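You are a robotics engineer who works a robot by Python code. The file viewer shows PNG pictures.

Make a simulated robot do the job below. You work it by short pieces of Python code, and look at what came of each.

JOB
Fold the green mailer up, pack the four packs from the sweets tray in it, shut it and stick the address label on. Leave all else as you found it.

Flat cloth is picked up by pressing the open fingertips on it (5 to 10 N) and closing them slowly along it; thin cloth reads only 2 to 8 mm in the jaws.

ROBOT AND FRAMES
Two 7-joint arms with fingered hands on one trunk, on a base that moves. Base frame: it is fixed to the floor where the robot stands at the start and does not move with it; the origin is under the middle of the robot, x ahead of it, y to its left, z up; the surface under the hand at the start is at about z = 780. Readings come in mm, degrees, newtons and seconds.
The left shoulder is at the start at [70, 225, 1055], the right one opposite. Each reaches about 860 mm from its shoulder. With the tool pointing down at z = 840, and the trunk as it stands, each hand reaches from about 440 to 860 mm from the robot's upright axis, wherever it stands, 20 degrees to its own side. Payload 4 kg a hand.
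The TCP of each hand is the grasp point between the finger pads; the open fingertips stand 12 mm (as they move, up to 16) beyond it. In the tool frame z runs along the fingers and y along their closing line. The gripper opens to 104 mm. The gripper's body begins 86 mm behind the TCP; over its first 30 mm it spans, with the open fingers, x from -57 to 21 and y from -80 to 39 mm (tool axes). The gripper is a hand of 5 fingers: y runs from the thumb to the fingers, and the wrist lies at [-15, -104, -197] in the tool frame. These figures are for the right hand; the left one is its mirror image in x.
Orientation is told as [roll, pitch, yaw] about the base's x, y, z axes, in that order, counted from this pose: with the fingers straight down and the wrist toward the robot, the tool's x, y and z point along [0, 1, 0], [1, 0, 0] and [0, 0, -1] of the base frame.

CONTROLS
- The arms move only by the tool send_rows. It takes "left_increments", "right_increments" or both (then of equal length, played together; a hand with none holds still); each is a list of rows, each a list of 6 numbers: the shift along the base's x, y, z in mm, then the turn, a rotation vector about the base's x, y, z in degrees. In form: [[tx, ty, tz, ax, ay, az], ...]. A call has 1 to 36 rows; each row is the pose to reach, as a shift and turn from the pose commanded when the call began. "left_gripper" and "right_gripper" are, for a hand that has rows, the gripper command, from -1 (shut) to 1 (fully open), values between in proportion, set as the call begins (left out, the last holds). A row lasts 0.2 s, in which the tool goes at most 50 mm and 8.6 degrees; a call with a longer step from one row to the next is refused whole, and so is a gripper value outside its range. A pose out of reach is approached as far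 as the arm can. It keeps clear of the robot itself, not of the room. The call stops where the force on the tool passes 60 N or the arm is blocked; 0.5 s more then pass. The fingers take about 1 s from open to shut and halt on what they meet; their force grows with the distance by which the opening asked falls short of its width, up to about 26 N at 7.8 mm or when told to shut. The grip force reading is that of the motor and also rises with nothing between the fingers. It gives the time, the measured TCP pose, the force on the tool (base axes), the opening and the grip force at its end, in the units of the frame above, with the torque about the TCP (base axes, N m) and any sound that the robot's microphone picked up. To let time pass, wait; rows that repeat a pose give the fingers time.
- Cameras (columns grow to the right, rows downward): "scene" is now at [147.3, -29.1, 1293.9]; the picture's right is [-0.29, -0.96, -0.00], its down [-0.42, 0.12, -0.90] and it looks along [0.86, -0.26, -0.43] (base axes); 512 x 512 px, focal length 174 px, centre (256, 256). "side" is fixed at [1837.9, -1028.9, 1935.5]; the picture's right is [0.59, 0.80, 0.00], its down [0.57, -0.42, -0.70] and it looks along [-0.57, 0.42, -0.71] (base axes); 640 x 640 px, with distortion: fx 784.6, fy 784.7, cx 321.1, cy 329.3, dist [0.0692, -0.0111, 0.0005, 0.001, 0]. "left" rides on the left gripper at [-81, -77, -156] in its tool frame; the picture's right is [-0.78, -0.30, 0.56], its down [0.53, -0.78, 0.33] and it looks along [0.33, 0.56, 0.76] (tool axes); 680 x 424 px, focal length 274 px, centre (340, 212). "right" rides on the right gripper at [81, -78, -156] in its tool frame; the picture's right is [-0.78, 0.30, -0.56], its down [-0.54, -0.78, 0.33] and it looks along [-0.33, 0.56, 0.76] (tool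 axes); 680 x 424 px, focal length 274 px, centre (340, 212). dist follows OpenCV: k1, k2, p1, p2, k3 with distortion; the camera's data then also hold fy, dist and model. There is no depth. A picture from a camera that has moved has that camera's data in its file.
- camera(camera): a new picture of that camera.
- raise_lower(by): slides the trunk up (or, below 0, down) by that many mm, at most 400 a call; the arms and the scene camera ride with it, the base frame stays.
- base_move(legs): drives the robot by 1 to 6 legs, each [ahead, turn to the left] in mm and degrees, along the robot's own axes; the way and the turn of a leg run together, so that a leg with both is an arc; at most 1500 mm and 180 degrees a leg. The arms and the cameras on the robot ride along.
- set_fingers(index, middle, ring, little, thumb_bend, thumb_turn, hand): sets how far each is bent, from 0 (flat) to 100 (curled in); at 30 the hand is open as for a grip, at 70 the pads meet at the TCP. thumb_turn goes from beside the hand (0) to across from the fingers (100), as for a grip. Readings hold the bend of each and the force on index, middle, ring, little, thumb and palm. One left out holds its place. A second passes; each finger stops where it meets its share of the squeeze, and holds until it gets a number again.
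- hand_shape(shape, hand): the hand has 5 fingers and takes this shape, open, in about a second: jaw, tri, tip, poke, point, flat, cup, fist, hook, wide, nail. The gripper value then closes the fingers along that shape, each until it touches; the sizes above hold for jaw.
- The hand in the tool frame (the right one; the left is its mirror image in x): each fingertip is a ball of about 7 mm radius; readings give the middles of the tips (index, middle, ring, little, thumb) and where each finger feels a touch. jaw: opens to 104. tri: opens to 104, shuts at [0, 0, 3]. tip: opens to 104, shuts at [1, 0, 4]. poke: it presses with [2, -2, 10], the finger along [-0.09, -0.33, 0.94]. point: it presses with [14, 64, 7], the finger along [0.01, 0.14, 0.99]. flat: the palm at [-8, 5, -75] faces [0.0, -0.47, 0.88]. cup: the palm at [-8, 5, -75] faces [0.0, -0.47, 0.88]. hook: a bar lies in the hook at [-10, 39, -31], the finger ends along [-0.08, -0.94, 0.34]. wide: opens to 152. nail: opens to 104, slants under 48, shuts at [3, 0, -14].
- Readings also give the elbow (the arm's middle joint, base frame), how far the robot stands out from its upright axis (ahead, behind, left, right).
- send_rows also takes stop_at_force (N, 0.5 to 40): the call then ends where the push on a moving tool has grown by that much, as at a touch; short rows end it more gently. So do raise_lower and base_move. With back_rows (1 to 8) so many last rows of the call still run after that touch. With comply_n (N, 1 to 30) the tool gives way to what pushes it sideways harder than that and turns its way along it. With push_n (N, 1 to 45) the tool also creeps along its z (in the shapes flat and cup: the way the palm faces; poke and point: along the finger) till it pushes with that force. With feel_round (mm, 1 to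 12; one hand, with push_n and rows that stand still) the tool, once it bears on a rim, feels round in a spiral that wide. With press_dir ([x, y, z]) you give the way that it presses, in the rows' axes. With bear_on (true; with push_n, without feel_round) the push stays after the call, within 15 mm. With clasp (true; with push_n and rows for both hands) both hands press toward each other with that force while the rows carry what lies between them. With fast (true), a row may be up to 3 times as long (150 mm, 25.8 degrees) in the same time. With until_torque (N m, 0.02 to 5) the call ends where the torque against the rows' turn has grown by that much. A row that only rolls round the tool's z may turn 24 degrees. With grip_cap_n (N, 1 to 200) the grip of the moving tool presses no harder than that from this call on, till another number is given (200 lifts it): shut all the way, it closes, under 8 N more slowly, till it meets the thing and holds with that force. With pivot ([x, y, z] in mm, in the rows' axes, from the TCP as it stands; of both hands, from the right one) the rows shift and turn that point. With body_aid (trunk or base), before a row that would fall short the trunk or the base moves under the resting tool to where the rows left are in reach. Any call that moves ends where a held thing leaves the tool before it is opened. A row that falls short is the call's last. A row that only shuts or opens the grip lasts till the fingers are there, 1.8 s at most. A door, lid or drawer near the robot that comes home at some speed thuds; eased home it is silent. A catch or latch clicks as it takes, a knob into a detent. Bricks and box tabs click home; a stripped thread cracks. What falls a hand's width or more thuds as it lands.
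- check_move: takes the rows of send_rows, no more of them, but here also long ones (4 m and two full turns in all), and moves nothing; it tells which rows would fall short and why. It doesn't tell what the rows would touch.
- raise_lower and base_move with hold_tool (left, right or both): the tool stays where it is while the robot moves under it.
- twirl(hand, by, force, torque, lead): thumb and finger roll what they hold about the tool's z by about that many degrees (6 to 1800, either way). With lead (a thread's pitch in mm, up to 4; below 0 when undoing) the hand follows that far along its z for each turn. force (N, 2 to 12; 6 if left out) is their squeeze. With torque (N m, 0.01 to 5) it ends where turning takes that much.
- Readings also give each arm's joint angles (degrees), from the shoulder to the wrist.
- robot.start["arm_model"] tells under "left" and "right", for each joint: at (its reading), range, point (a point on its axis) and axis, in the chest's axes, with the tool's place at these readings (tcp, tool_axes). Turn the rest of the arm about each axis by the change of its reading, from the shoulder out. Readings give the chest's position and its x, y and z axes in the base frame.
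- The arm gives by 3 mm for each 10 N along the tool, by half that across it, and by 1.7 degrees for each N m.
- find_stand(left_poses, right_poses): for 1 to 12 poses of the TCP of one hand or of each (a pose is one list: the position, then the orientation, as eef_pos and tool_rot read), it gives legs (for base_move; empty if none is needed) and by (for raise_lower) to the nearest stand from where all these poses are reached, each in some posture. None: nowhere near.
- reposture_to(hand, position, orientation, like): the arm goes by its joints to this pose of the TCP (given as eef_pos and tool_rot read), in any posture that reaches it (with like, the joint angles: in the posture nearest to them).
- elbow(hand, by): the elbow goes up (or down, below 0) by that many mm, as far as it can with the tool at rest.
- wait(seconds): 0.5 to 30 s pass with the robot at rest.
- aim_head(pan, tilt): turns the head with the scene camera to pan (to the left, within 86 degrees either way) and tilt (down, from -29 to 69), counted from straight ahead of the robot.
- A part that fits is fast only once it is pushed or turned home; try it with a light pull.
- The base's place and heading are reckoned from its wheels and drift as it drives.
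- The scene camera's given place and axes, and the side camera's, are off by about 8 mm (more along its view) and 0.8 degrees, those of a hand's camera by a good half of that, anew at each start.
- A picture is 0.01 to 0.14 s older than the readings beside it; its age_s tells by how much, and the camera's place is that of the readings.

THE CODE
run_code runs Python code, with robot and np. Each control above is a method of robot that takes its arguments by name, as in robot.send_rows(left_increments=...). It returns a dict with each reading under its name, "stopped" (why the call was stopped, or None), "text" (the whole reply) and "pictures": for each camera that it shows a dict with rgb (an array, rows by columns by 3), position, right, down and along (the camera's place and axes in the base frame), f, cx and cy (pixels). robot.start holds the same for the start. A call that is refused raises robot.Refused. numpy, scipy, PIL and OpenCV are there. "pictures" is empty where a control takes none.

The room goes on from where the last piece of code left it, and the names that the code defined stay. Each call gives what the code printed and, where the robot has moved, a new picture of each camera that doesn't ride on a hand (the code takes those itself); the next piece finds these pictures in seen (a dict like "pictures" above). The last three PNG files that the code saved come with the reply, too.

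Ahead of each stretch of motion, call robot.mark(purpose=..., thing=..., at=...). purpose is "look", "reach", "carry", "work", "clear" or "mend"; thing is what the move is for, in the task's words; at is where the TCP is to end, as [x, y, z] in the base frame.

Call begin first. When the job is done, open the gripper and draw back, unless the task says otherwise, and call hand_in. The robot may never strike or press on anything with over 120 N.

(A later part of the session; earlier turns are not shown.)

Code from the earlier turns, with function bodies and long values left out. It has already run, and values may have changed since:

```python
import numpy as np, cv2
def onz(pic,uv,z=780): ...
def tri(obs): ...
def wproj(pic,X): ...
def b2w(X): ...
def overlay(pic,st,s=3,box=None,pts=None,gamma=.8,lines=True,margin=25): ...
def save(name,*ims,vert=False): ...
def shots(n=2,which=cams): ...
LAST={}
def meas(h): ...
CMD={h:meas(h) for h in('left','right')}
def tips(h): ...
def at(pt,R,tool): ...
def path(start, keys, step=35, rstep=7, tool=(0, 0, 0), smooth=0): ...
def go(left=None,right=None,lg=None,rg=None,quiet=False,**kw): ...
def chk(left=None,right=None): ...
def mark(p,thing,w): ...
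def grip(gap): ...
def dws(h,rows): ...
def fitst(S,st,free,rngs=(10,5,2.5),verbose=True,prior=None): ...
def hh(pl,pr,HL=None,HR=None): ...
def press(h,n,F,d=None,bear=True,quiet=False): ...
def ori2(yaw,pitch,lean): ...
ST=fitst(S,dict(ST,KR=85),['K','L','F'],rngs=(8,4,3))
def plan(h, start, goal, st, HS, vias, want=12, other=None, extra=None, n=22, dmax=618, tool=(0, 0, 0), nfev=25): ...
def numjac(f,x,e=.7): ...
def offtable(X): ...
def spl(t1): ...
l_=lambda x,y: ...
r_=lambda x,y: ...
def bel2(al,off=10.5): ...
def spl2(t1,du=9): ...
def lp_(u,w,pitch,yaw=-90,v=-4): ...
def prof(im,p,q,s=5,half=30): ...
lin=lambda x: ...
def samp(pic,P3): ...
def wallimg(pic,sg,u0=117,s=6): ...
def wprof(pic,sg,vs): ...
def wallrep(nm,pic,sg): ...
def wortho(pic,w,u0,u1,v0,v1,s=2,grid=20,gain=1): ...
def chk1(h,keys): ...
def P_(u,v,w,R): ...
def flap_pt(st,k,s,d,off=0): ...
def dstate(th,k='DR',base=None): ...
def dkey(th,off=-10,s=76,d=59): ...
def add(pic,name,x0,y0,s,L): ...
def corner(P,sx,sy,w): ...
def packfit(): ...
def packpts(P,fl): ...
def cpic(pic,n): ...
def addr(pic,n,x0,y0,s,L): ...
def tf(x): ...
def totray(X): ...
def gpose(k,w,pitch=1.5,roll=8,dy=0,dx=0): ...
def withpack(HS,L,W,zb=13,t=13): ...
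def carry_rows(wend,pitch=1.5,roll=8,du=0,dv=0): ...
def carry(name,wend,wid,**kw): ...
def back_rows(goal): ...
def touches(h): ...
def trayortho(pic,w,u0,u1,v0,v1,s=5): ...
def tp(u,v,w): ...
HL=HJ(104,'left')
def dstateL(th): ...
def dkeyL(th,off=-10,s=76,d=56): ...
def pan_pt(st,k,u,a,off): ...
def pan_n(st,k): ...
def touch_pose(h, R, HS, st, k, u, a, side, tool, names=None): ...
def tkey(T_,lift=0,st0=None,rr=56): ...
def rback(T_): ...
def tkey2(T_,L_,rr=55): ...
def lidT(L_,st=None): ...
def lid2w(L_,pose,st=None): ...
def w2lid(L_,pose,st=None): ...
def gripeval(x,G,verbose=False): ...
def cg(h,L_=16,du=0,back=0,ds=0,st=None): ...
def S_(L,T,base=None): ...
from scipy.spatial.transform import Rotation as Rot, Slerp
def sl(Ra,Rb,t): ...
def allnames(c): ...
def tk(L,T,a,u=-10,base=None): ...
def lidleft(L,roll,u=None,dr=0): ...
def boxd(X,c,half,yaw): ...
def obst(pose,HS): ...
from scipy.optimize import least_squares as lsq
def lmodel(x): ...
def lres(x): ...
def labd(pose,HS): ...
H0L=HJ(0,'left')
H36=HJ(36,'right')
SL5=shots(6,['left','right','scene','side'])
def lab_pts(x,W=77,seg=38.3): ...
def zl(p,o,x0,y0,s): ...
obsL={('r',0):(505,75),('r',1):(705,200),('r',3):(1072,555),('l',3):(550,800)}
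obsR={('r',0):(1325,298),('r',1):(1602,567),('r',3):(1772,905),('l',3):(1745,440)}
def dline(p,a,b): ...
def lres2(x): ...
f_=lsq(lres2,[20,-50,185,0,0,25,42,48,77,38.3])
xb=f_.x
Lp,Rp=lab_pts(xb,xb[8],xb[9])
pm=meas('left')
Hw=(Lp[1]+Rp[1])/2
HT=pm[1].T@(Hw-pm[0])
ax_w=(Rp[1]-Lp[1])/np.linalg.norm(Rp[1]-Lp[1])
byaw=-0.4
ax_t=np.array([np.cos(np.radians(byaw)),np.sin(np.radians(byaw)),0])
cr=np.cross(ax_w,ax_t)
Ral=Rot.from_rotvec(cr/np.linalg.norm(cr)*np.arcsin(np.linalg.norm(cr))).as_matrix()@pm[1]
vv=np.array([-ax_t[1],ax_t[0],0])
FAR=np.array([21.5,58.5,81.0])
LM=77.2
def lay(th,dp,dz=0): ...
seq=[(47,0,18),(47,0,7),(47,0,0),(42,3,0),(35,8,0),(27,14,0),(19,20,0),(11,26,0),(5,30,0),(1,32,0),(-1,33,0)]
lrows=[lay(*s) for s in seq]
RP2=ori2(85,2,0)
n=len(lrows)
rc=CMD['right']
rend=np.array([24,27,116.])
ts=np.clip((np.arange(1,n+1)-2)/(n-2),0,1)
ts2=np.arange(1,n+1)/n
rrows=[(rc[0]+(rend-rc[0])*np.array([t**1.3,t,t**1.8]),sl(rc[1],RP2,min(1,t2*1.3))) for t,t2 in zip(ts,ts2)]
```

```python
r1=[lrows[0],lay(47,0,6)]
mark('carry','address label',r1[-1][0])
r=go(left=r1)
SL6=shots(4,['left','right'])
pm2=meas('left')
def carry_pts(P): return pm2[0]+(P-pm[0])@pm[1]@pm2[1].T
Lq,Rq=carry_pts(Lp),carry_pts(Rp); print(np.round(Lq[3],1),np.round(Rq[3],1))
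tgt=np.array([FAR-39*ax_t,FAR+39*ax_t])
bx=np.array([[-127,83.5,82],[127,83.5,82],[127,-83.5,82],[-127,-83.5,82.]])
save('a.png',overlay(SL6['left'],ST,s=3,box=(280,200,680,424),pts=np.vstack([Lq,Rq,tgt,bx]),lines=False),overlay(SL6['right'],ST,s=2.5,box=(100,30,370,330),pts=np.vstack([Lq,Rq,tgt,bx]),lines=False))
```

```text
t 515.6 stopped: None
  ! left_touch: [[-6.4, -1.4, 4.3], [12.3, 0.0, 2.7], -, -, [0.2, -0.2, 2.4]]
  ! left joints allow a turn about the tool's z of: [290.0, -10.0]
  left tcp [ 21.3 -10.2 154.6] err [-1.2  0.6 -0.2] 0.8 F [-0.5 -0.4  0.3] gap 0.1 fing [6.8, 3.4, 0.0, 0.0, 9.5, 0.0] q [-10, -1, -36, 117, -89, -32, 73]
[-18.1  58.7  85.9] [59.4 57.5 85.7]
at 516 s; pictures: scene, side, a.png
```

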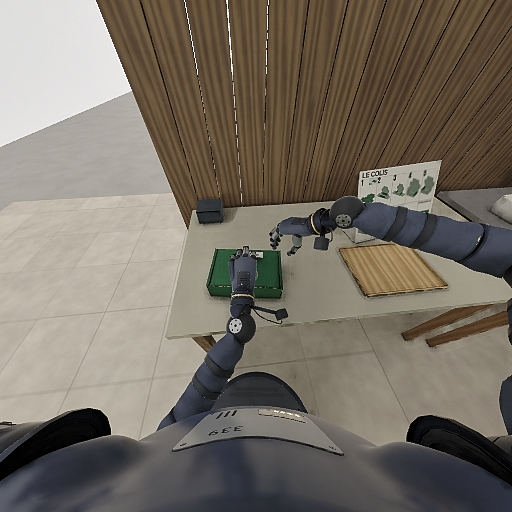

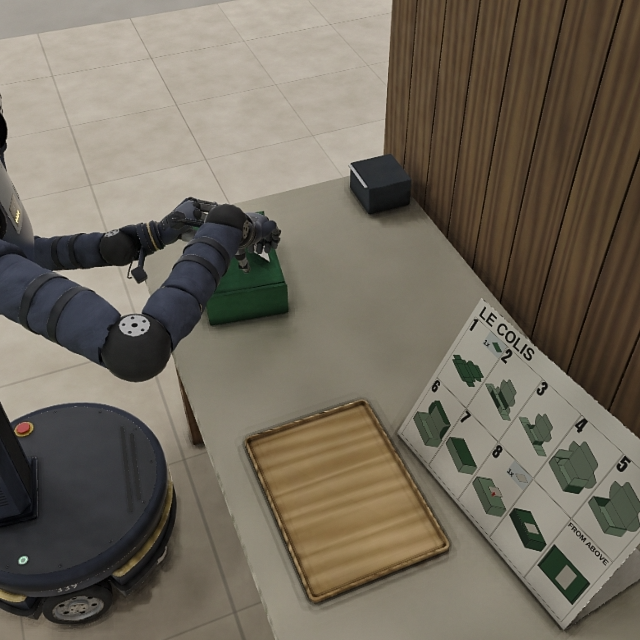

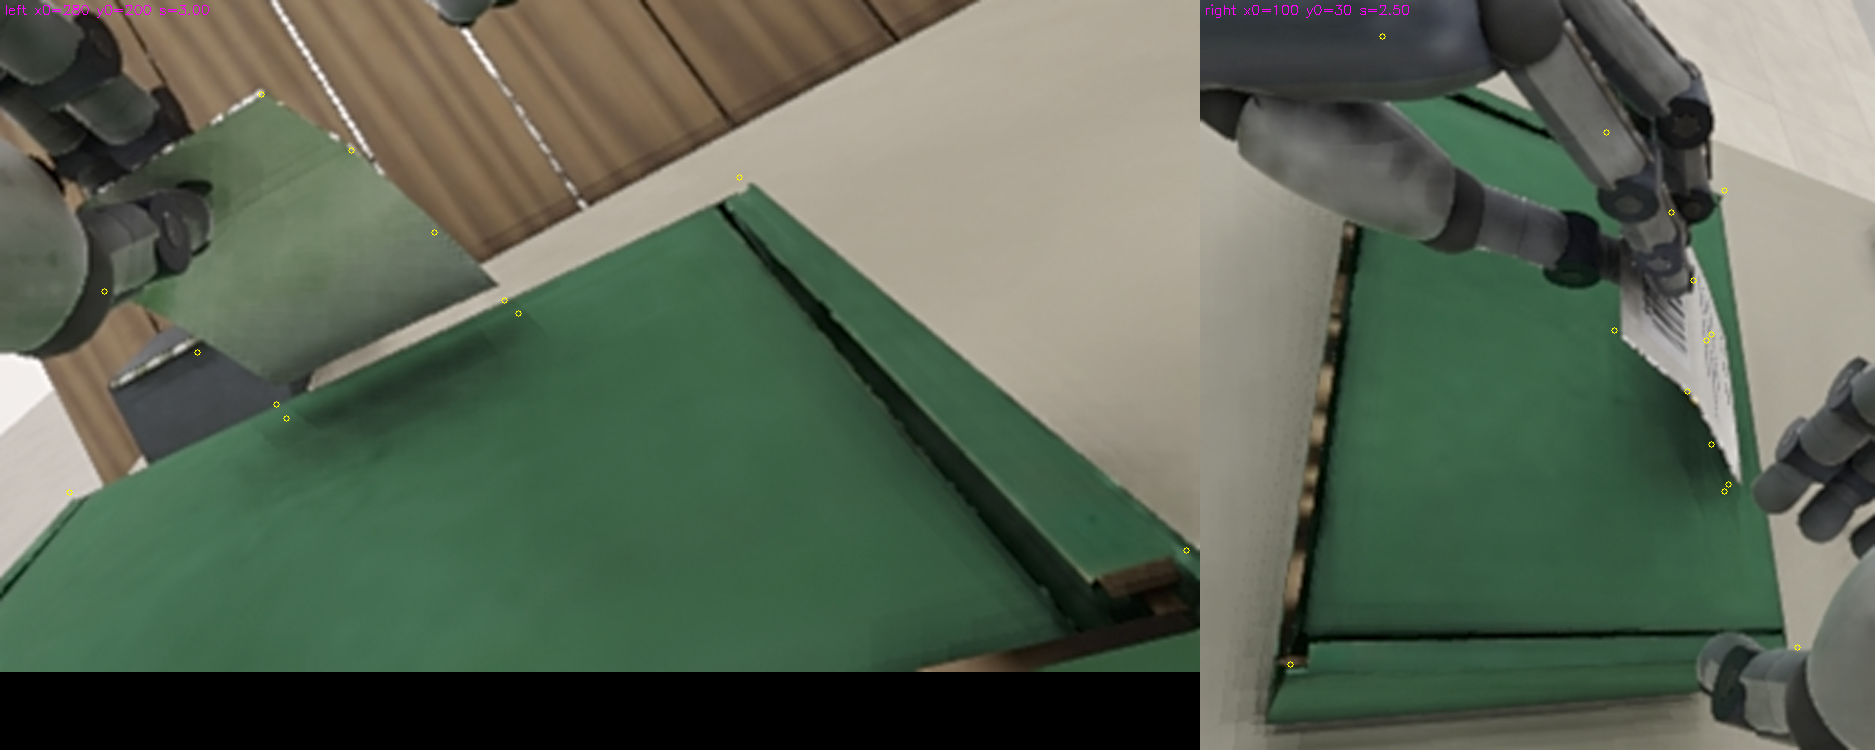

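```python
FAR=np.array([21.8,56.5,79.5])
seq=[(44,0,4),(43,0,0),(39,3,0),(33,8,0),(26,14,0),(18,20,0),(11,26,0),(5,30,0),(1,32,0),(-1.5,33,0)]
lrows=[lay(*s) for s in seq]
n=len(lrows); rc=CMD['right']; rend=np.array([24,25,112.])
ts=np.clip((np.arange(1,n+1)-1)/(n-1),0,1); ts2=np.arange(1,n+1)/n
rrows=[(rc[0]+(rend-rc[0])*np.array([t**1.3,t,t**1.8]),sl(rc[1],RP2,min(1,t2*1.3))) for t,t2 in zip(ts,ts2)]
print([hh(a,b,H0L,H36)[0] for a,b in zip(lrows,rrows)])
mark('carry','address label',lrows[-1][0])
r=go(left=lrows,right=rrows)
SL7=shots(4)
tg=np.array([FAR-39*ax_t,FAR+39*ax_t,FAR-39*ax_t-77*vv-[0,0,3],FAR+39*ax_t-77*vv-[0,0,3]])
save('a.png',overlay(SL7['left'],ST,s=2,box=(0,0,680,424),pts=np.vstack([tg,bx]),lines=False),overlay(SL7['right'],ST,s=2,box=(0,0,680,424),pts=np.vstack([tg,bx]),lines=False),vert=True)
```

```text
[59, 55, 50, 44, 39, 35, 29, 24, 19, 18]
t 517.9 stopped: None
  ! left_touch: [[-7.7, -0.2, 4.8], [10.7, 0.8, 4.5], [25.0, -3.6, -1.3], -, [-1.1, 0.4, 2.9]]
  ! left joints allow a turn about the tool's z of: [310.0, -30.0]
  ! right joints allow a turn about the tool's z of: [200.0, -130.0]
  left tcp [ 22.9 -29.1 100.4] err [ 0.2 -0.6  4.4] 0.7 F [-0.7 -0.1  7.5] gap 0.1 fing [8.4, 4.5, 1.1, 0.0, 10.2, 0.0] q [8, 8, -48, 124, -38, -74, 45]
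  right tcp [ 22.2  24.7 112.7] err [-1.8 -0.3  0.7] 0.1 F [-0.3  0.4  0.4] gap 34.4 fing [0.0, 0.0, 0.1, 0.0, 0.1, 0.0] q [79, 26, -89, 86, 99, -50, -30]
at 518 s; pictures: scene, side, a.png
```

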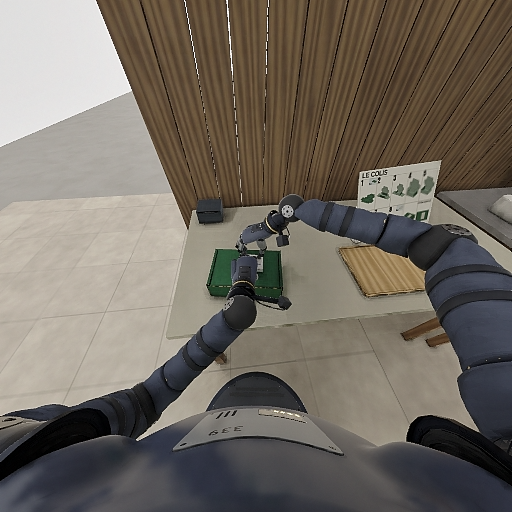

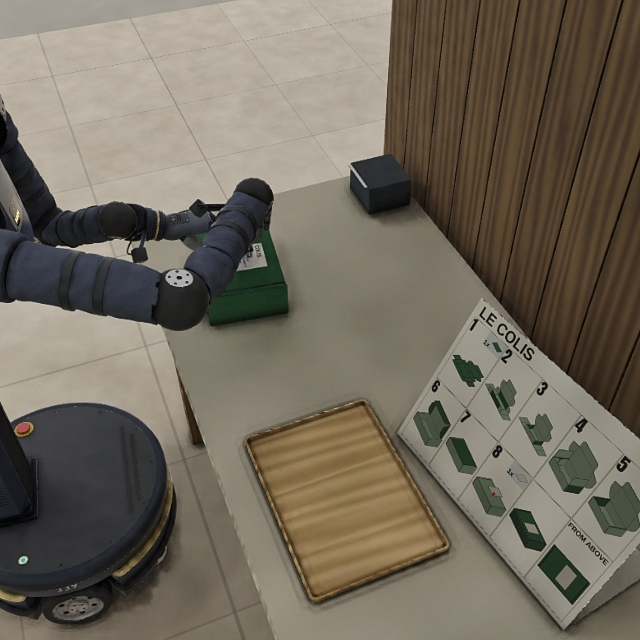

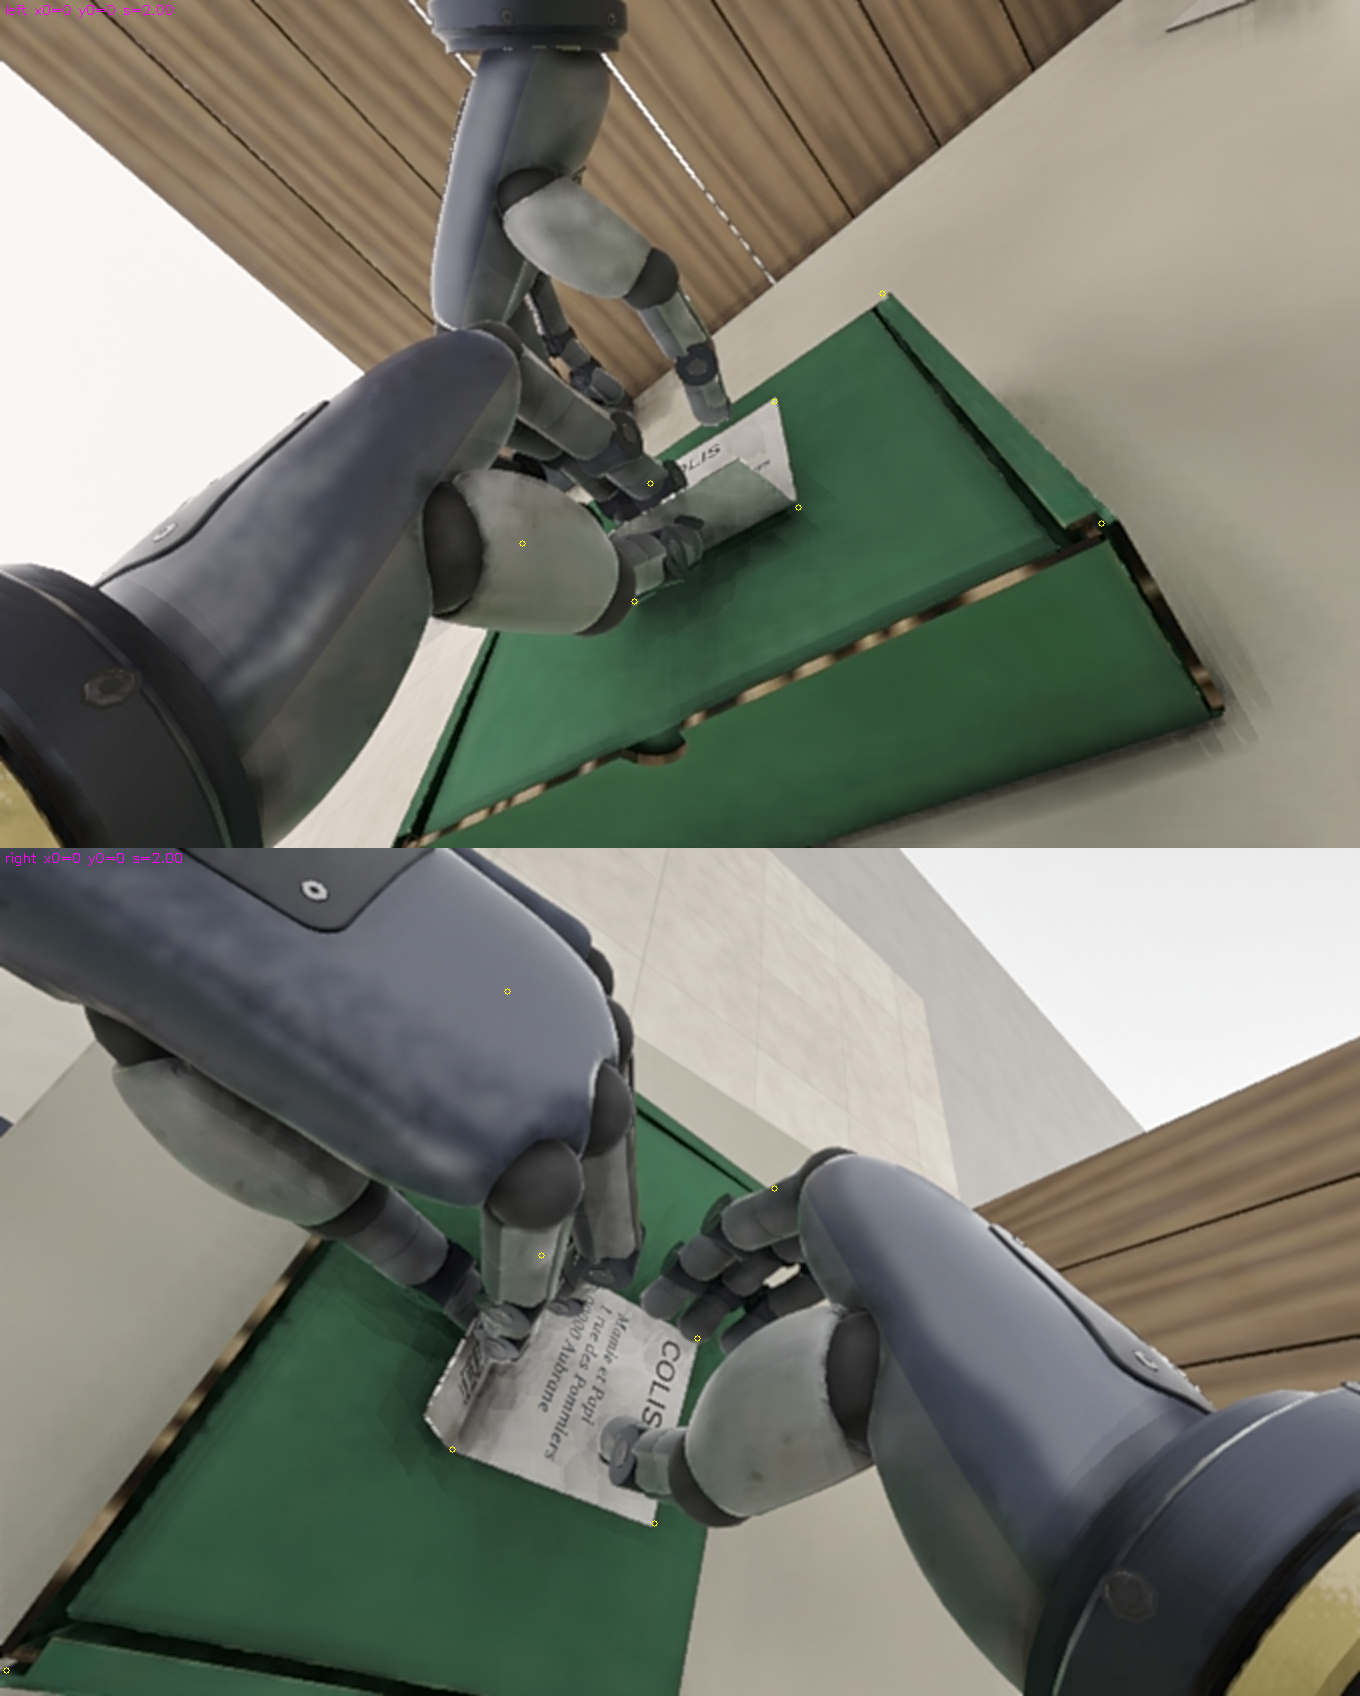

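```python
pr=CMD['right']
rows=[(np.array([24,24,w_]),RP2) for w_ in (104,98,94,91,88,85,82)]
mark('work','address label',np.array([24,24,88.]))
r=go(right=rows,stop_at_force=5)
r=press('right',4,12,[0,0,-1],True)
print(touches('right'),LAST['right_finger forces'],LAST['left_contact_force'])
```

```text
t 520.0 stopped: stopped in row 7 (right hand): the force on the tool changed by as much as was asked; the commanded pose now lies on the row's line, as far along as the tool got
  ! left_touch: [[-6.5, -1.0, 4.1], [10.7, -0.3, 2.9], [24.2, -5.9, -1.9], -, [-0.2, -0.6, 2.5]]
  ! right joints allow a turn about the tool's z of: [200.0, -130.0]
  ! stopped in row 7 (right hand): the force on the tool changed by as much as was asked; the commanded pose now lies on the row's line, as far along as the tool got
  right tcp [22.8 23.5 92.1] err [0. 0. 0.] 0.0 F [-0.   0.1  0.4] gap 34.5 fing [0.1, 0.0, 0.0, 0.0, 0.1, 0.0] q [78, 25, -90, 85, 99, -48, -32]
t 521.0 stopped: None
  ! left_mean force: [0.76, 1.71, 1.26]
  ! left_touch: [[-6.6, -1.6, 3.3], [10.9, -0.4, 3.0], [23.5, -5.4, -2.2], -, [0.0, -0.9, 2.7]]
  ! right_mean force: [0.71, -0.29, 9.4]
  ! right_touch: [-, -, -, -, [4.3, -29.4, 12.6]]
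  ! right joints allow a turn about the tool's z of: [200.0, -130.0]
  right tcp [23.8 25.3 91.2] err [0. 0. 0.] 0.0 F [ 1.6  0.4 11.6] gap 35.6 fing [0.1, 0.3, 0.0, 0.0, 11.6, 0.1] q [78, 25, -90, 85, 98, -48, -32]
[(4, array([52.30747351, 18.5264612 , 77.65149011]))] [0.1, 0.3, 0.0, 0.0, 11.6, 0.1] [1.2, 1.9, 1.0]
at 521 s; pictures: scene, side
```

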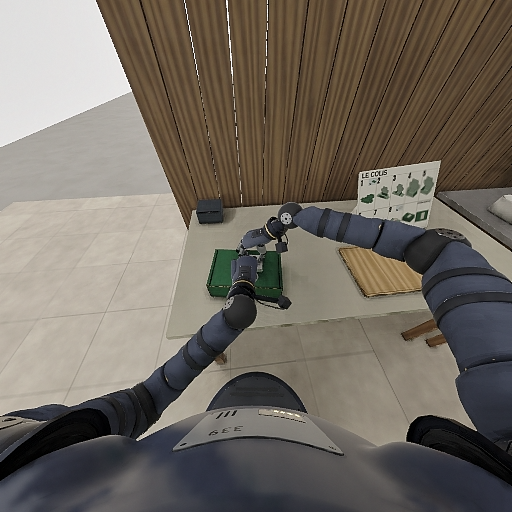

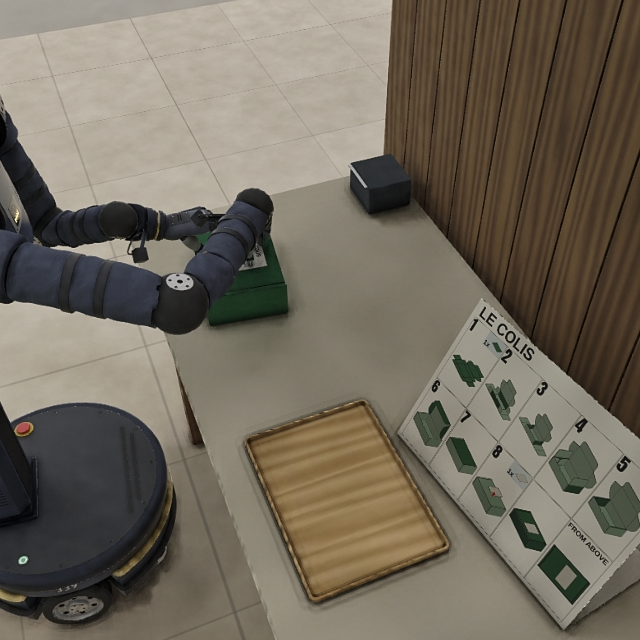

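```python
pl=CMD['left']
lrows=[(pl[0]+np.array(d,float),pl[1]) for d in [(0,0,3),(0,-1,4),(0,-8,7),(0,-18,12),(-3,-30,20),(-10,-42,32)]]
mark('clear','address label',lrows[-1][0])
r=go(left=lrows,lg=grip(18))
SL8=shots(3)
print(LAST['right_contact_force'],touches('left'))
save('a.png',overlay(SL8['left'],ST,s=2,box=(0,0,680,424),pts=np.vstack([tg]),lines=False),overlay(SL8['right'],ST,s=2,box=(0,0,680,424),pts=np.vstack([tg]),lines=False),vert=True)
```

```text
t 523.3 stopped: None
  ! right_touch: [-, -, -, -, [3.8, -28.8, 11.7]]
  ! left joints allow a turn about the tool's z of: [320.0, -40.0]
  left tcp [ 13.3 -68.3 132.2] err [0.6 2.2 4.2] 0.7 F [ 0.2  0.2 -0.6] gap 17.8 fing [0.0, 0.0, 0.0, 0.0, 0.1, 0.1] q [8, 11, -52, 133, -40, -83, 44]
[-2.0, -3.5, 12.9] []
at 523 s; pictures: scene, side, a.png
```

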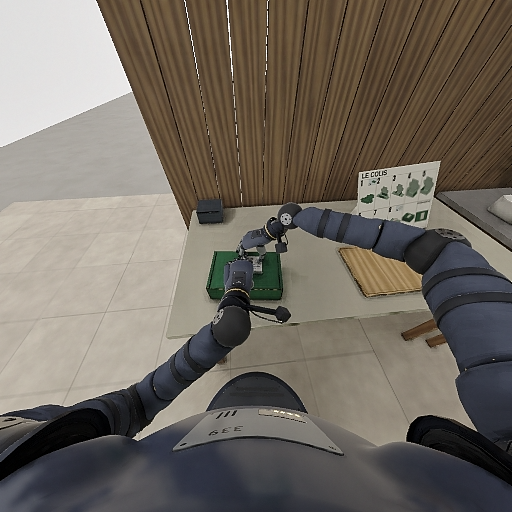

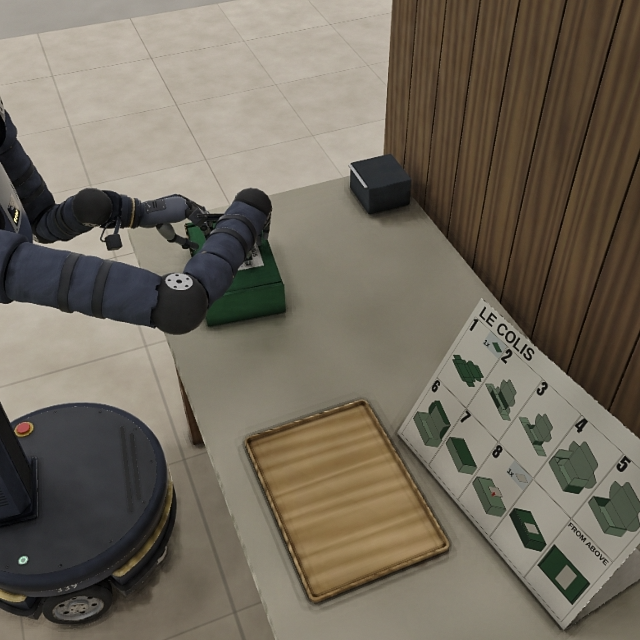

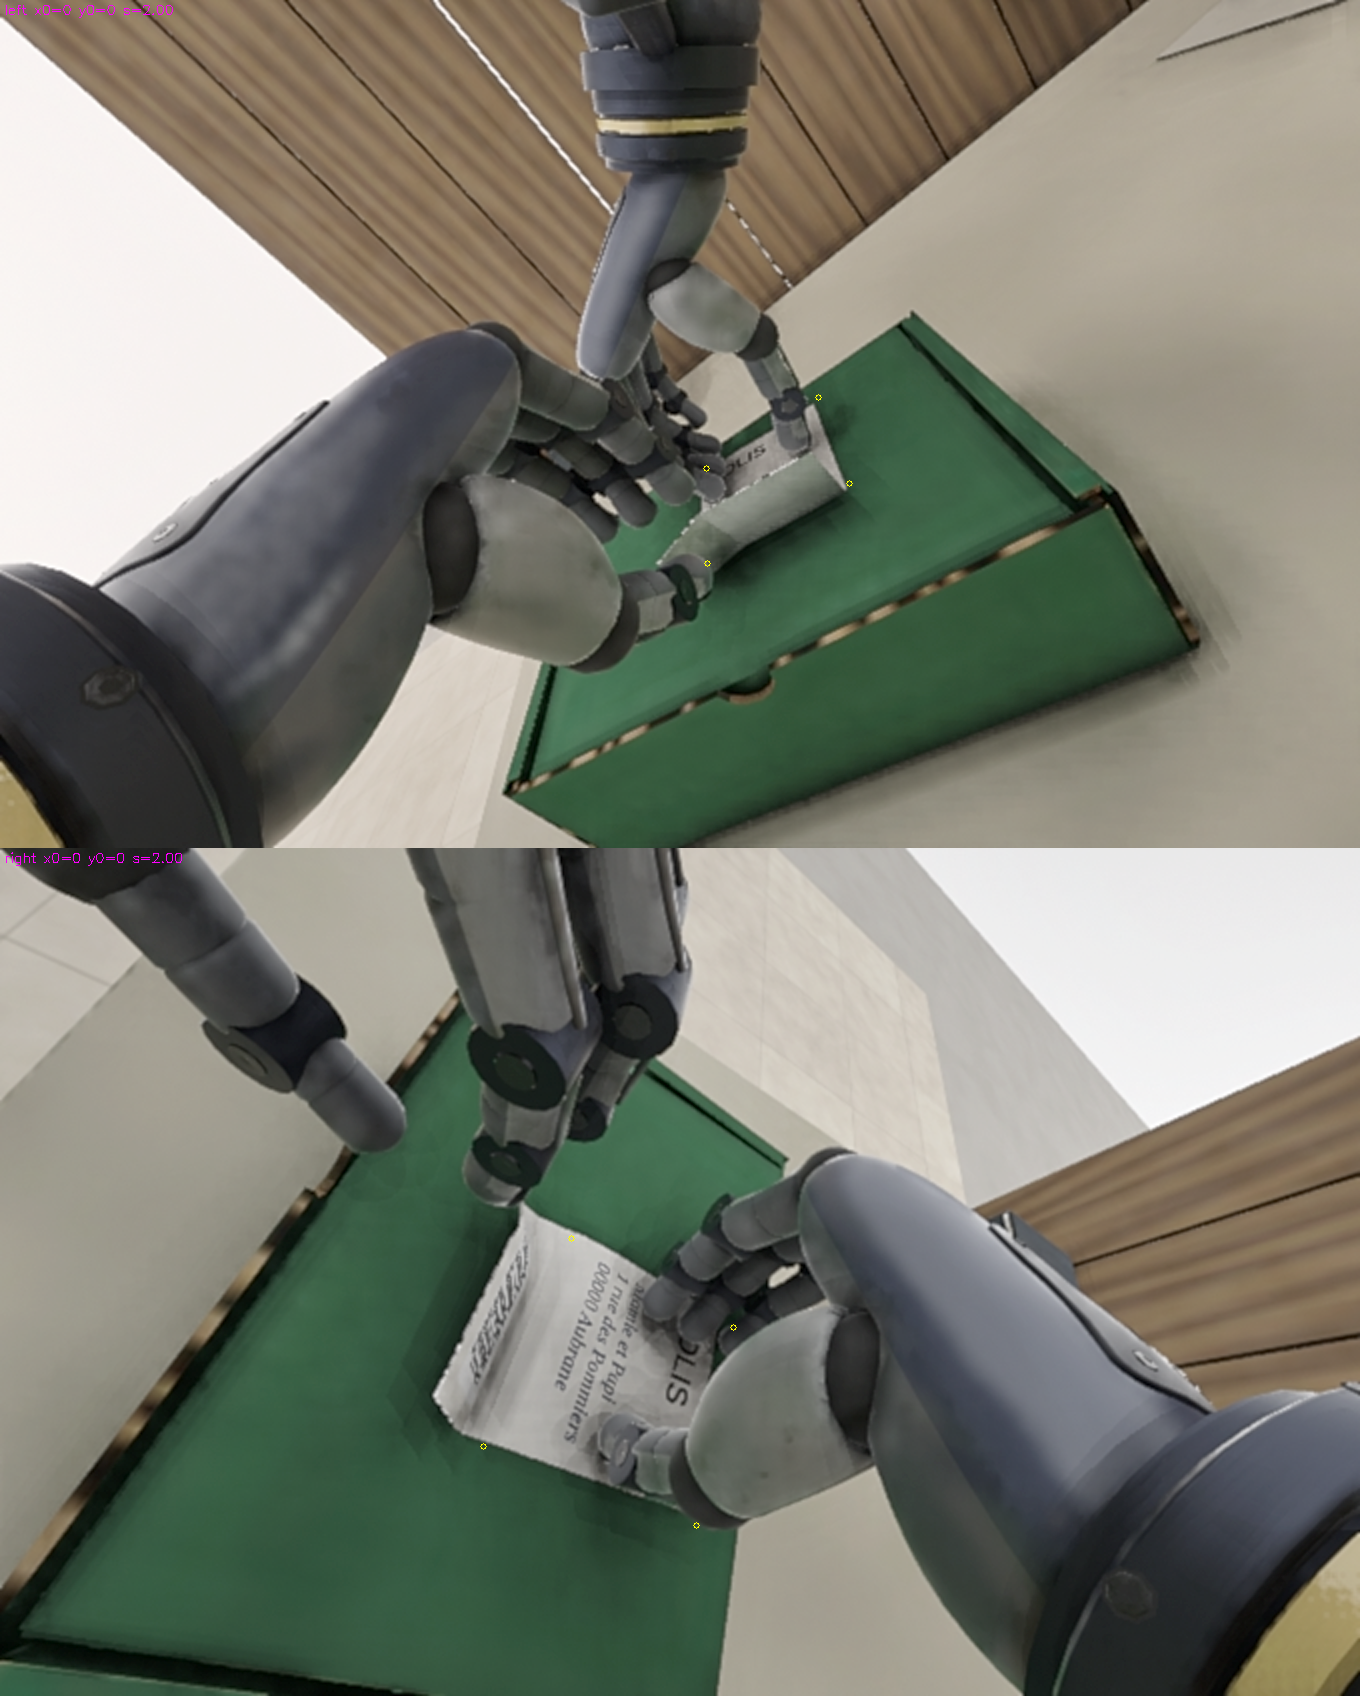

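```python
SL8=shots(6)
stb=fitst({k:SL8[k] for k in ('left','right','scene','side')},dict(ST,v=-7,L=91.5),['u','v','yaw'])
save('a.png',overlay(SL8['left'],stb,s=7,box=(320,185,440,300),lines=False),overlay(SL8['right'],stb,s=6,box=(205,170,375,340),lines=False))
save('b.png',overlay(SL8['left'],stb,s=2,box=(0,0,680,424)),overlay(SL8['right'],stb,s=2,box=(0,0,680,424)),vert=True)
```

```text
{'left': 45, 'right': 32, 'scene': 135, 'side': 23} med 0.4 {'u': (-1.7, 0.3), 'v': (-9.2, 0.3), 'yaw': (0.8, 0.2)}
at 523 s; pictures: a.png, b.png
```

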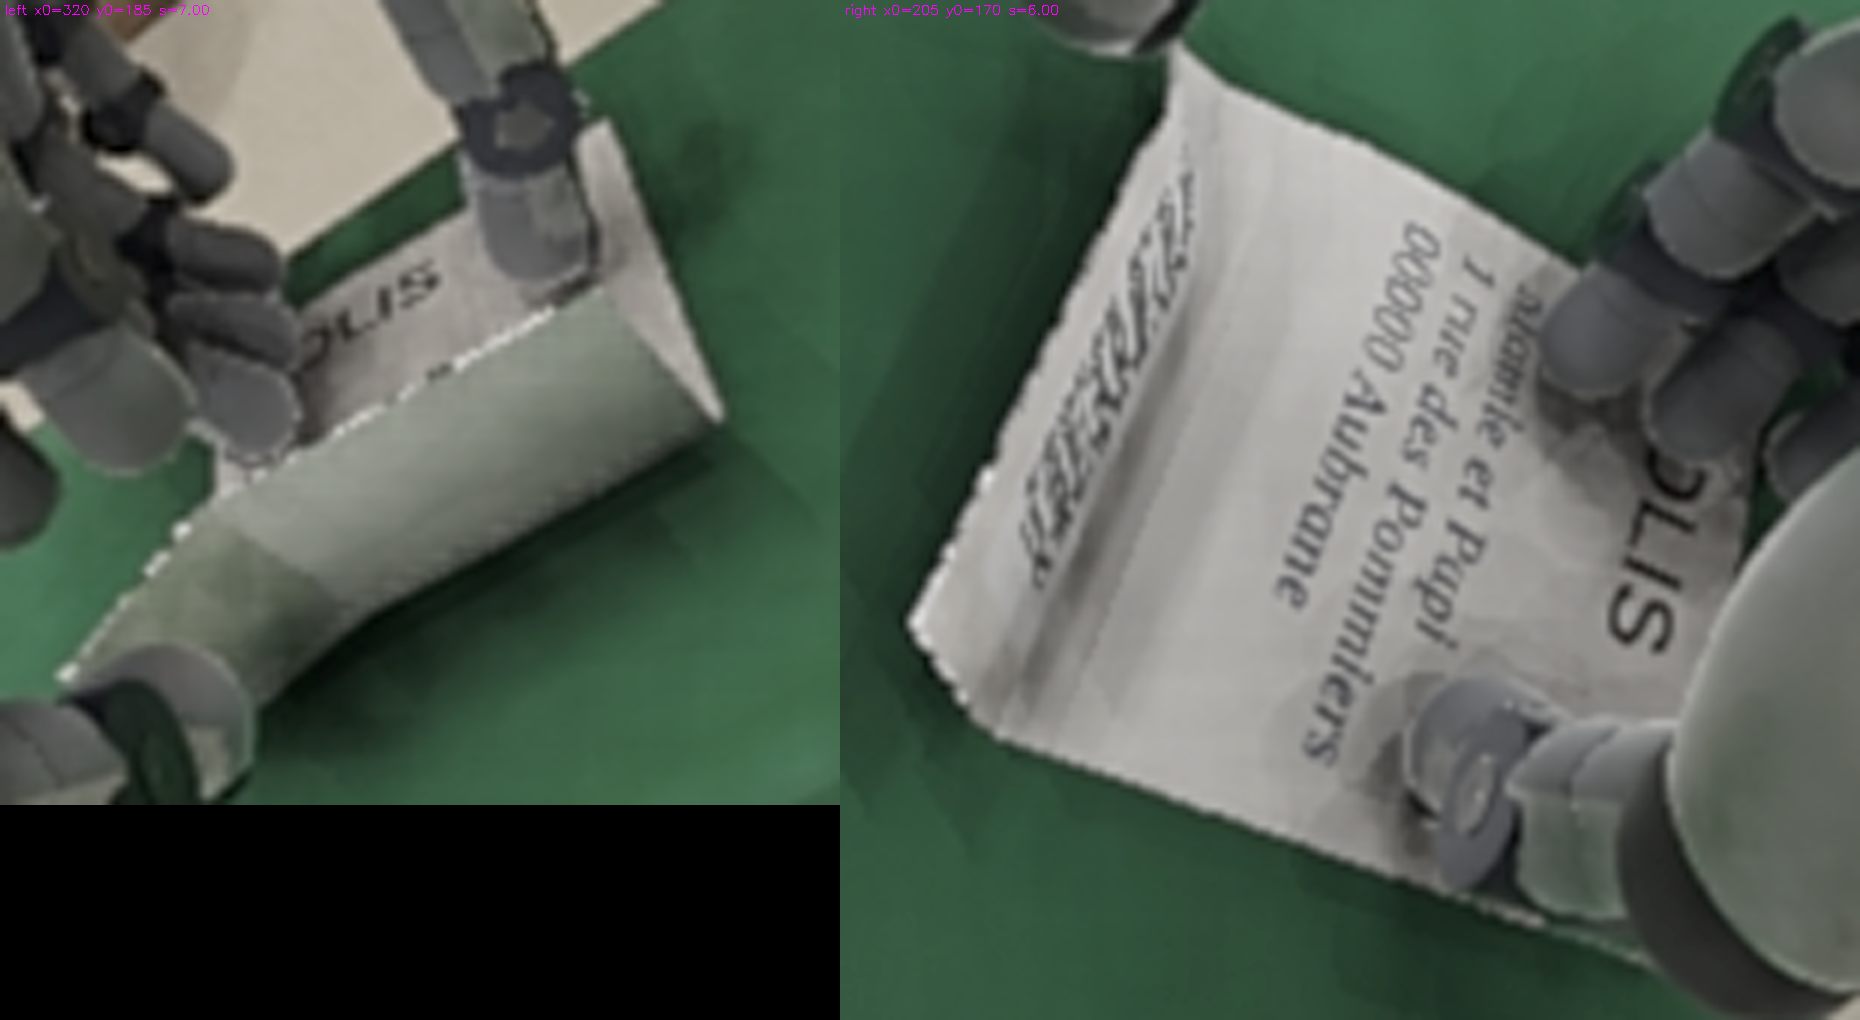

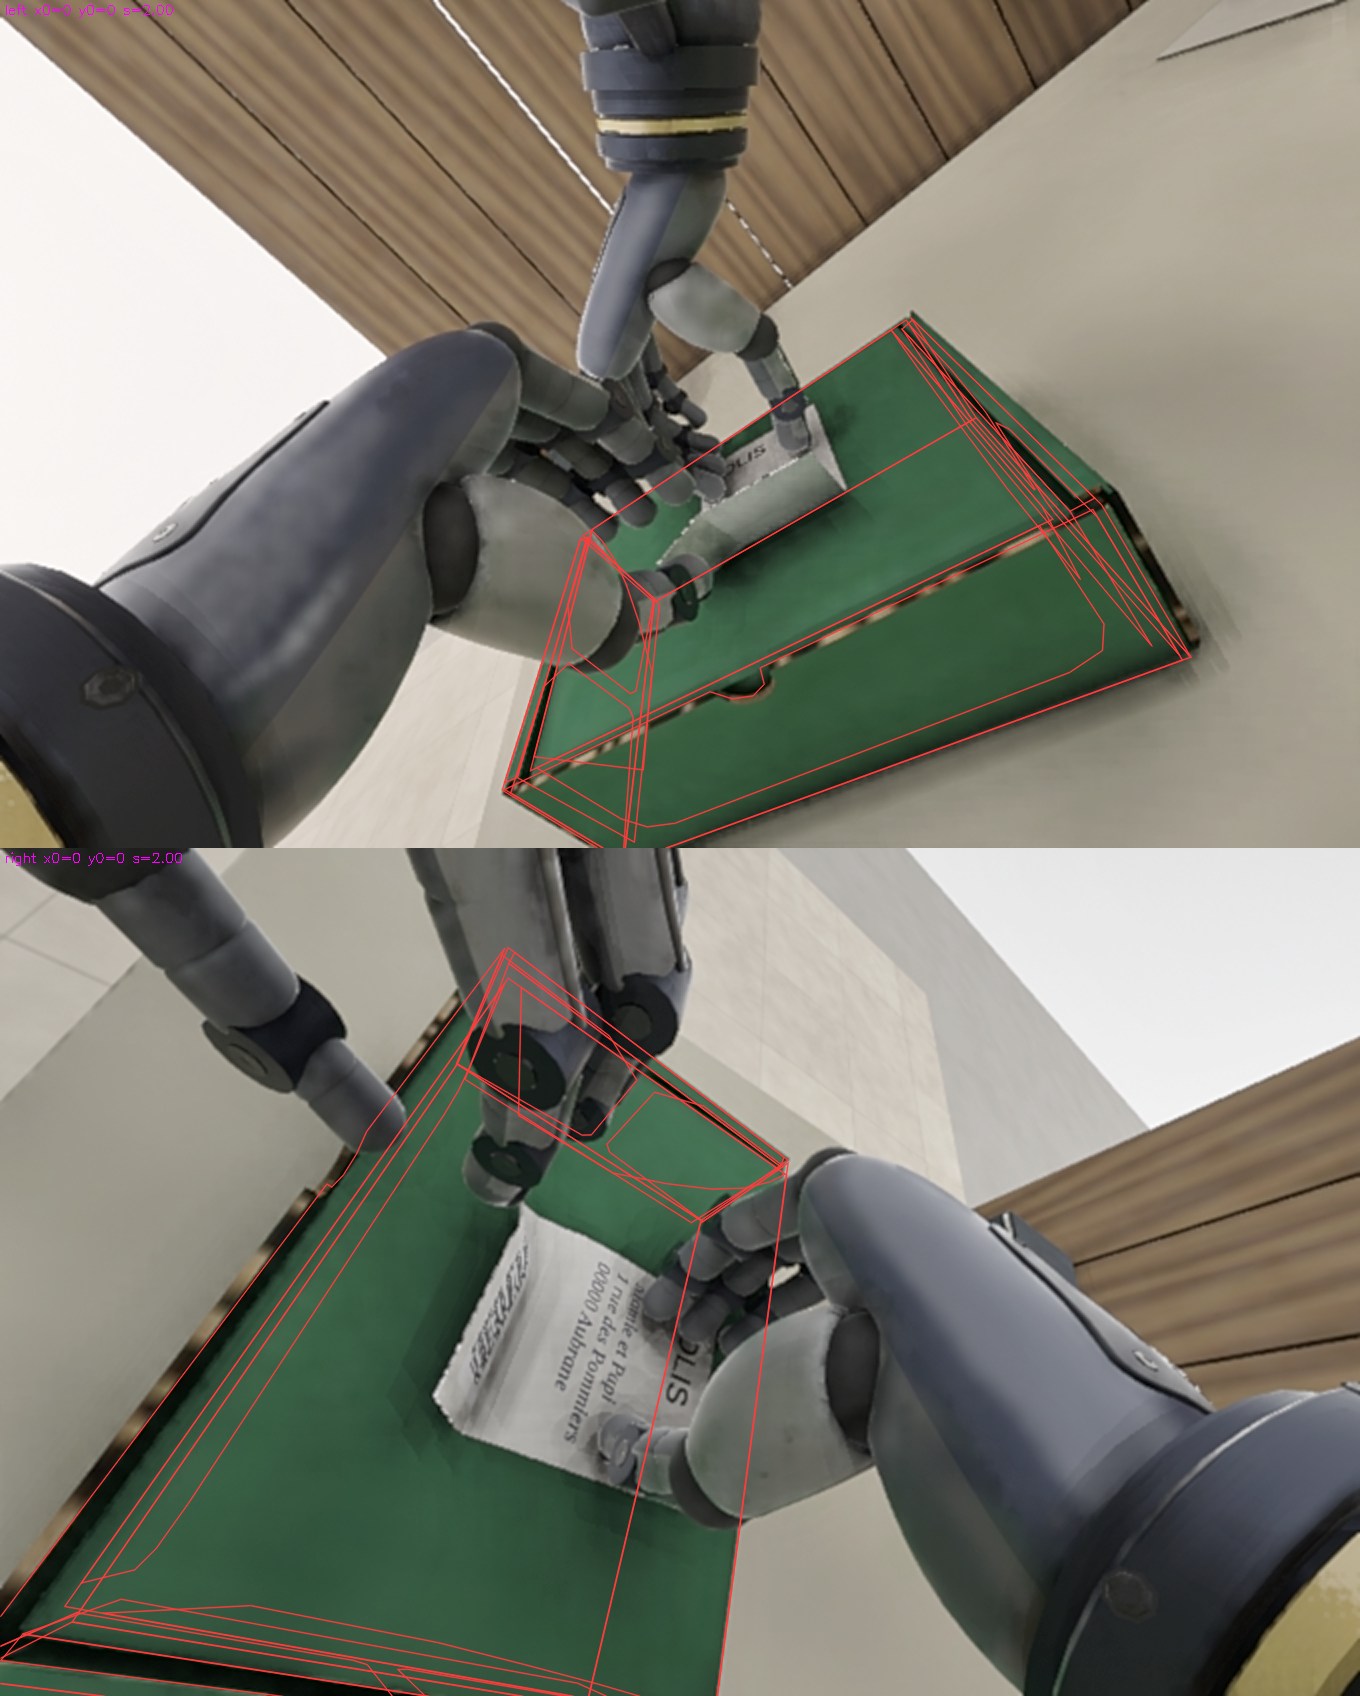

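```python
zL=(0,320,185,7); zR=(840,205,170,6)
def T2(a,b):
    X,e=tri([(SL8['left'],zl(a,*zL)),(SL8['right'],zl(b,*zR))]); return np.round(b2w(X),1),np.round(e[0],1)
print('hinge r',T2((724,420),(1000,738)))
print('near r',T2((600,290),(907,622)))
print('near l',T2((62,678),(1178,40)))
print('near tile',T2((213,510),(1165,115)))
for w_ in (78.5,80): print('far r',np.round(b2w(onz(SL8['left'],zl((608,120),*zL),780.32+w_)),1))
for p in [(1230,88),(1365,148),(1575,265),(1640,965)]: print(p,np.round(b2w(onz(SL8['right'],zl(p,*zR),780.32+78)),1))
print(np.round(tips('right'),1),np.round(tips('left'),1))
# box corners from the two hand cameras
for cam,p,nm in [('left',(911,313),'back right'),('left',(1112,494),'front right'),('left',(505,793),'front left'),('right',(785,1160-848),'back left')]:
    print(nm,np.round(b2w(onz(SL8[cam],np.array(p)/2-0.5,780.32+81)),1))
```

```text
hinge r (array([ 59.6, -28.8,  81.2]), np.float64(0.3))
near r (array([ 61.7, -45.3, 115.5]), np.float64(0.1))
near l (array([-10.4, -46.6, 105.9]), np.float64(8.0))
near tile (array([ 12.3, -44.8, 116.3]), np.float64(1.3))
far r [56.5 56.1 78.5]
far r [57.  53.2 80. ]
(1230, 88) [-17.9 -34.3  78. ]
(1365, 148) [-20.2 -16.5  78. ]
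(1575, 265) [-20.8  15.5  78. ]
(1640, 965) [57.8 47.7 78. ]
[[ -2.9  16.2  87.2]
 [ -2.4  33.5  86.7]
 [ -1.6  50.5  91.2]
 [ -1.2  65.5 103.9]
 [ 46.6  17.7  86.9]] [[ 19.2 -52.5 137.4]
 [  2.1 -52.7 136.9]
 [-13.3 -54.8 141.1]
 [-30.4 -59.4 153.3]
 [ 13.9 -81.9 120.4]]
back right [124.3  79.4  81. ]
front right [128.6 -87.9  81. ]
front left [-123.   -94.9   81. ]
back left [-126.3   68.3   81. ]
at 523 s; pictures: none, as the robot has not moved
```

```python
ST.update(u=0.5,v=-9,yaw=1.6,L=91.5)
pl=CMD['left']; Rrest=ori2(-5,55,0)
kl=[(np.array([-30,-78,160.]),sl(pl[1],Rrest,0.25)),(np.array([-130,-62,192.]),sl(pl[1],Rrest,0.7)),(np.array([-215,-40,195.]),Rrest)]
lrows=path(pl,kl,step=32,rstep=6,smooth=1)
for a in lrows: print(np.round(a[0]),{k:v[0] for k,v in obst(a,HL).items()},hh(a,CMD['right'],HL,H36)[0],np.round(dws('left',[a])))
c=chk(left=lrows)
if 'every row is in reach' in c['text']:
    mark('clear','address label',lrows[-1][0])
    r=go(left=lrows,lg=1)
```

```text
[-12. -75. 146.] {'prn': 393, 'box': 32, 'tab': 102} 18 [268]
[-38. -77. 162.] {'prn': 396, 'box': 42, 'tab': 116} 34 [246]
[-67. -72. 172.] {'prn': 392, 'box': 45, 'tab': 123} 56 [234]
[-96. -67. 181.] {'prn': 389, 'box': 49, 'tab': 130} 82 [227]
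[-125.  -63.  190.] {'prn': 387, 'box': 55, 'tab': 137} 110 [224]
[-155.  -56.  193.] {'prn': 381, 'box': 64, 'tab': 138} 137 [233]
[-185.  -48.  194.] {'prn': 373, 'box': 81, 'tab': 138} 164 [247]
[-215.  -40.  195.] {'prn': 365, 'box': 104, 'tab': 137} 192 [265]
check: left hand would fall short: row 3, 4, 5, 6, 7, 8 (row 3: joint 4 at its end (1 is at the shoulder); short by 18.0 mm and 2.0 degrees; another posture of the arm reaches the last pose; with body_aid the robot looks for a place from which the rows are in reach)
left fingertips at the last pose, as now bent (base frame): [[479.0, -382.0, 990.0], [464.0, -374.0, 990.0], [449.0, -369.0, 993.0], [431.0, -369.0, 1001.0], [465.0, -397.0, 963.0]]
at 523 s; pictures: scene, side
```

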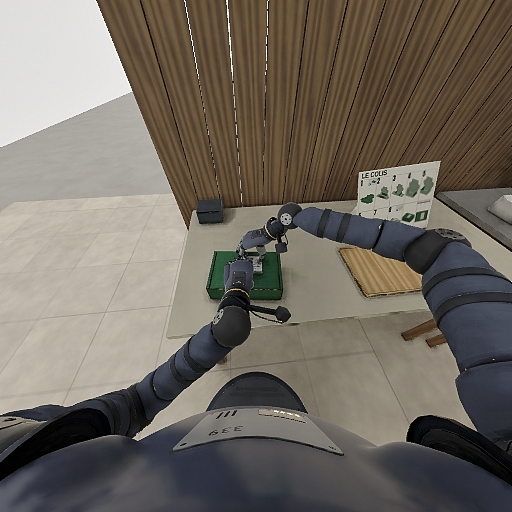

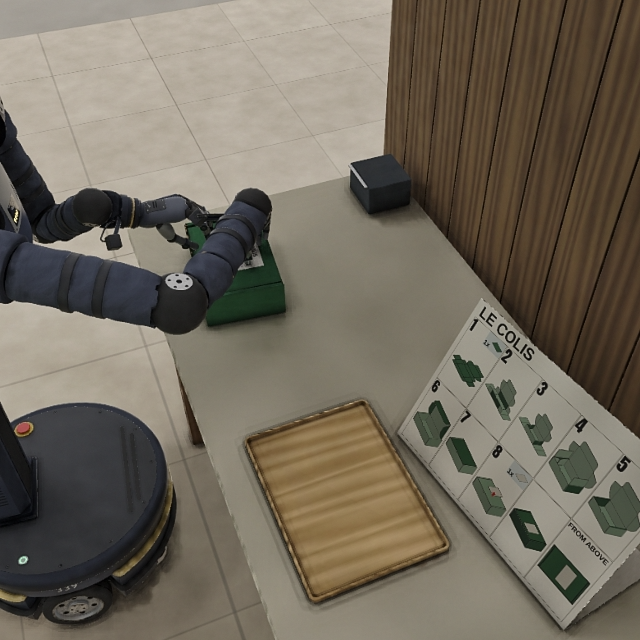

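```python
Rrest=ori2(-5,60,0)
kl=[(np.array([-35,-68,152.]),sl(pl[1],Rrest,0.42)),(np.array([-120,-35,172.]),sl(pl[1],Rrest,0.95)),(np.array([-215,10,180.]),Rrest)]
lrows=path(pl,kl,step=32,rstep=6.5,smooth=1)
okk=True
for a in lrows:
    o=obst(a,HL); h_=hh(a,CMD['right'],HL,H36)[0]
    print(np.round(a[0]),{k:v[0] for k,v in o.items()},h_,np.round(dws('left',[a])))
    okk&=(o['box'][0]>15 and h_>8)
c=chk(left=lrows)
if okk and 'every row is in reach' in c['text']:
    mark('clear','address label',lrows[-1][0])
    r=go(left=lrows,lg=1)
```

```text
[-10. -69. 140.] {'prn': 389, 'box': 21, 'tab': 94} 13 [278]
[-34. -68. 151.] {'prn': 389, 'box': 23, 'tab': 101} 25 [265]
[-60. -58. 158.] {'prn': 381, 'box': 22, 'tab': 104} 41 [264]
[-86. -48. 164.] {'prn': 374, 'box': 26, 'tab': 108} 64 [268]
[-112.  -38.  170.] {'prn': 368, 'box': 29, 'tab': 111} 89 [278]
[-138.  -27.  173.] {'prn': 357, 'box': 34, 'tab': 114} 113 [287]
[-163.  -14.  176.] {'prn': 344, 'box': 49, 'tab': 116} 138 [296]
[-189.   -2.  178.] {'prn': 332, 'box': 70, 'tab': 118} 163 [308]
[-215.   10.  180.] {'prn': 319, 'box': 93, 'tab': 120} 188 [322]
check: every row is in reach
left fingertips at the last pose, as now bent (base frame): [[498.0, -337.0, 976.0], [484.0, -329.0, 976.0], [468.0, -324.0, 979.0], [450.0, -324.0, 986.0], [485.0, -349.0, 948.0]]
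t 525.8 stopped: None
  ! right_touch: [-, -, -, -, [3.0, -29.3, 11.4]]
  ! left joints allow a turn about the tool's z of: [280.0, -120.0]
  left tcp [-215.1    8.7  185.5] err [-0.1 -1.3  5.5] 0.9 F [-0.3  0.1  0.8] gap 97.3 fing [0.0, 0.0, 0.1, 0.1, 0.0, 0.1] q [-7, 56, -19, 128, -51, -34, 96]
at 526 s; pictures: scene, side
```

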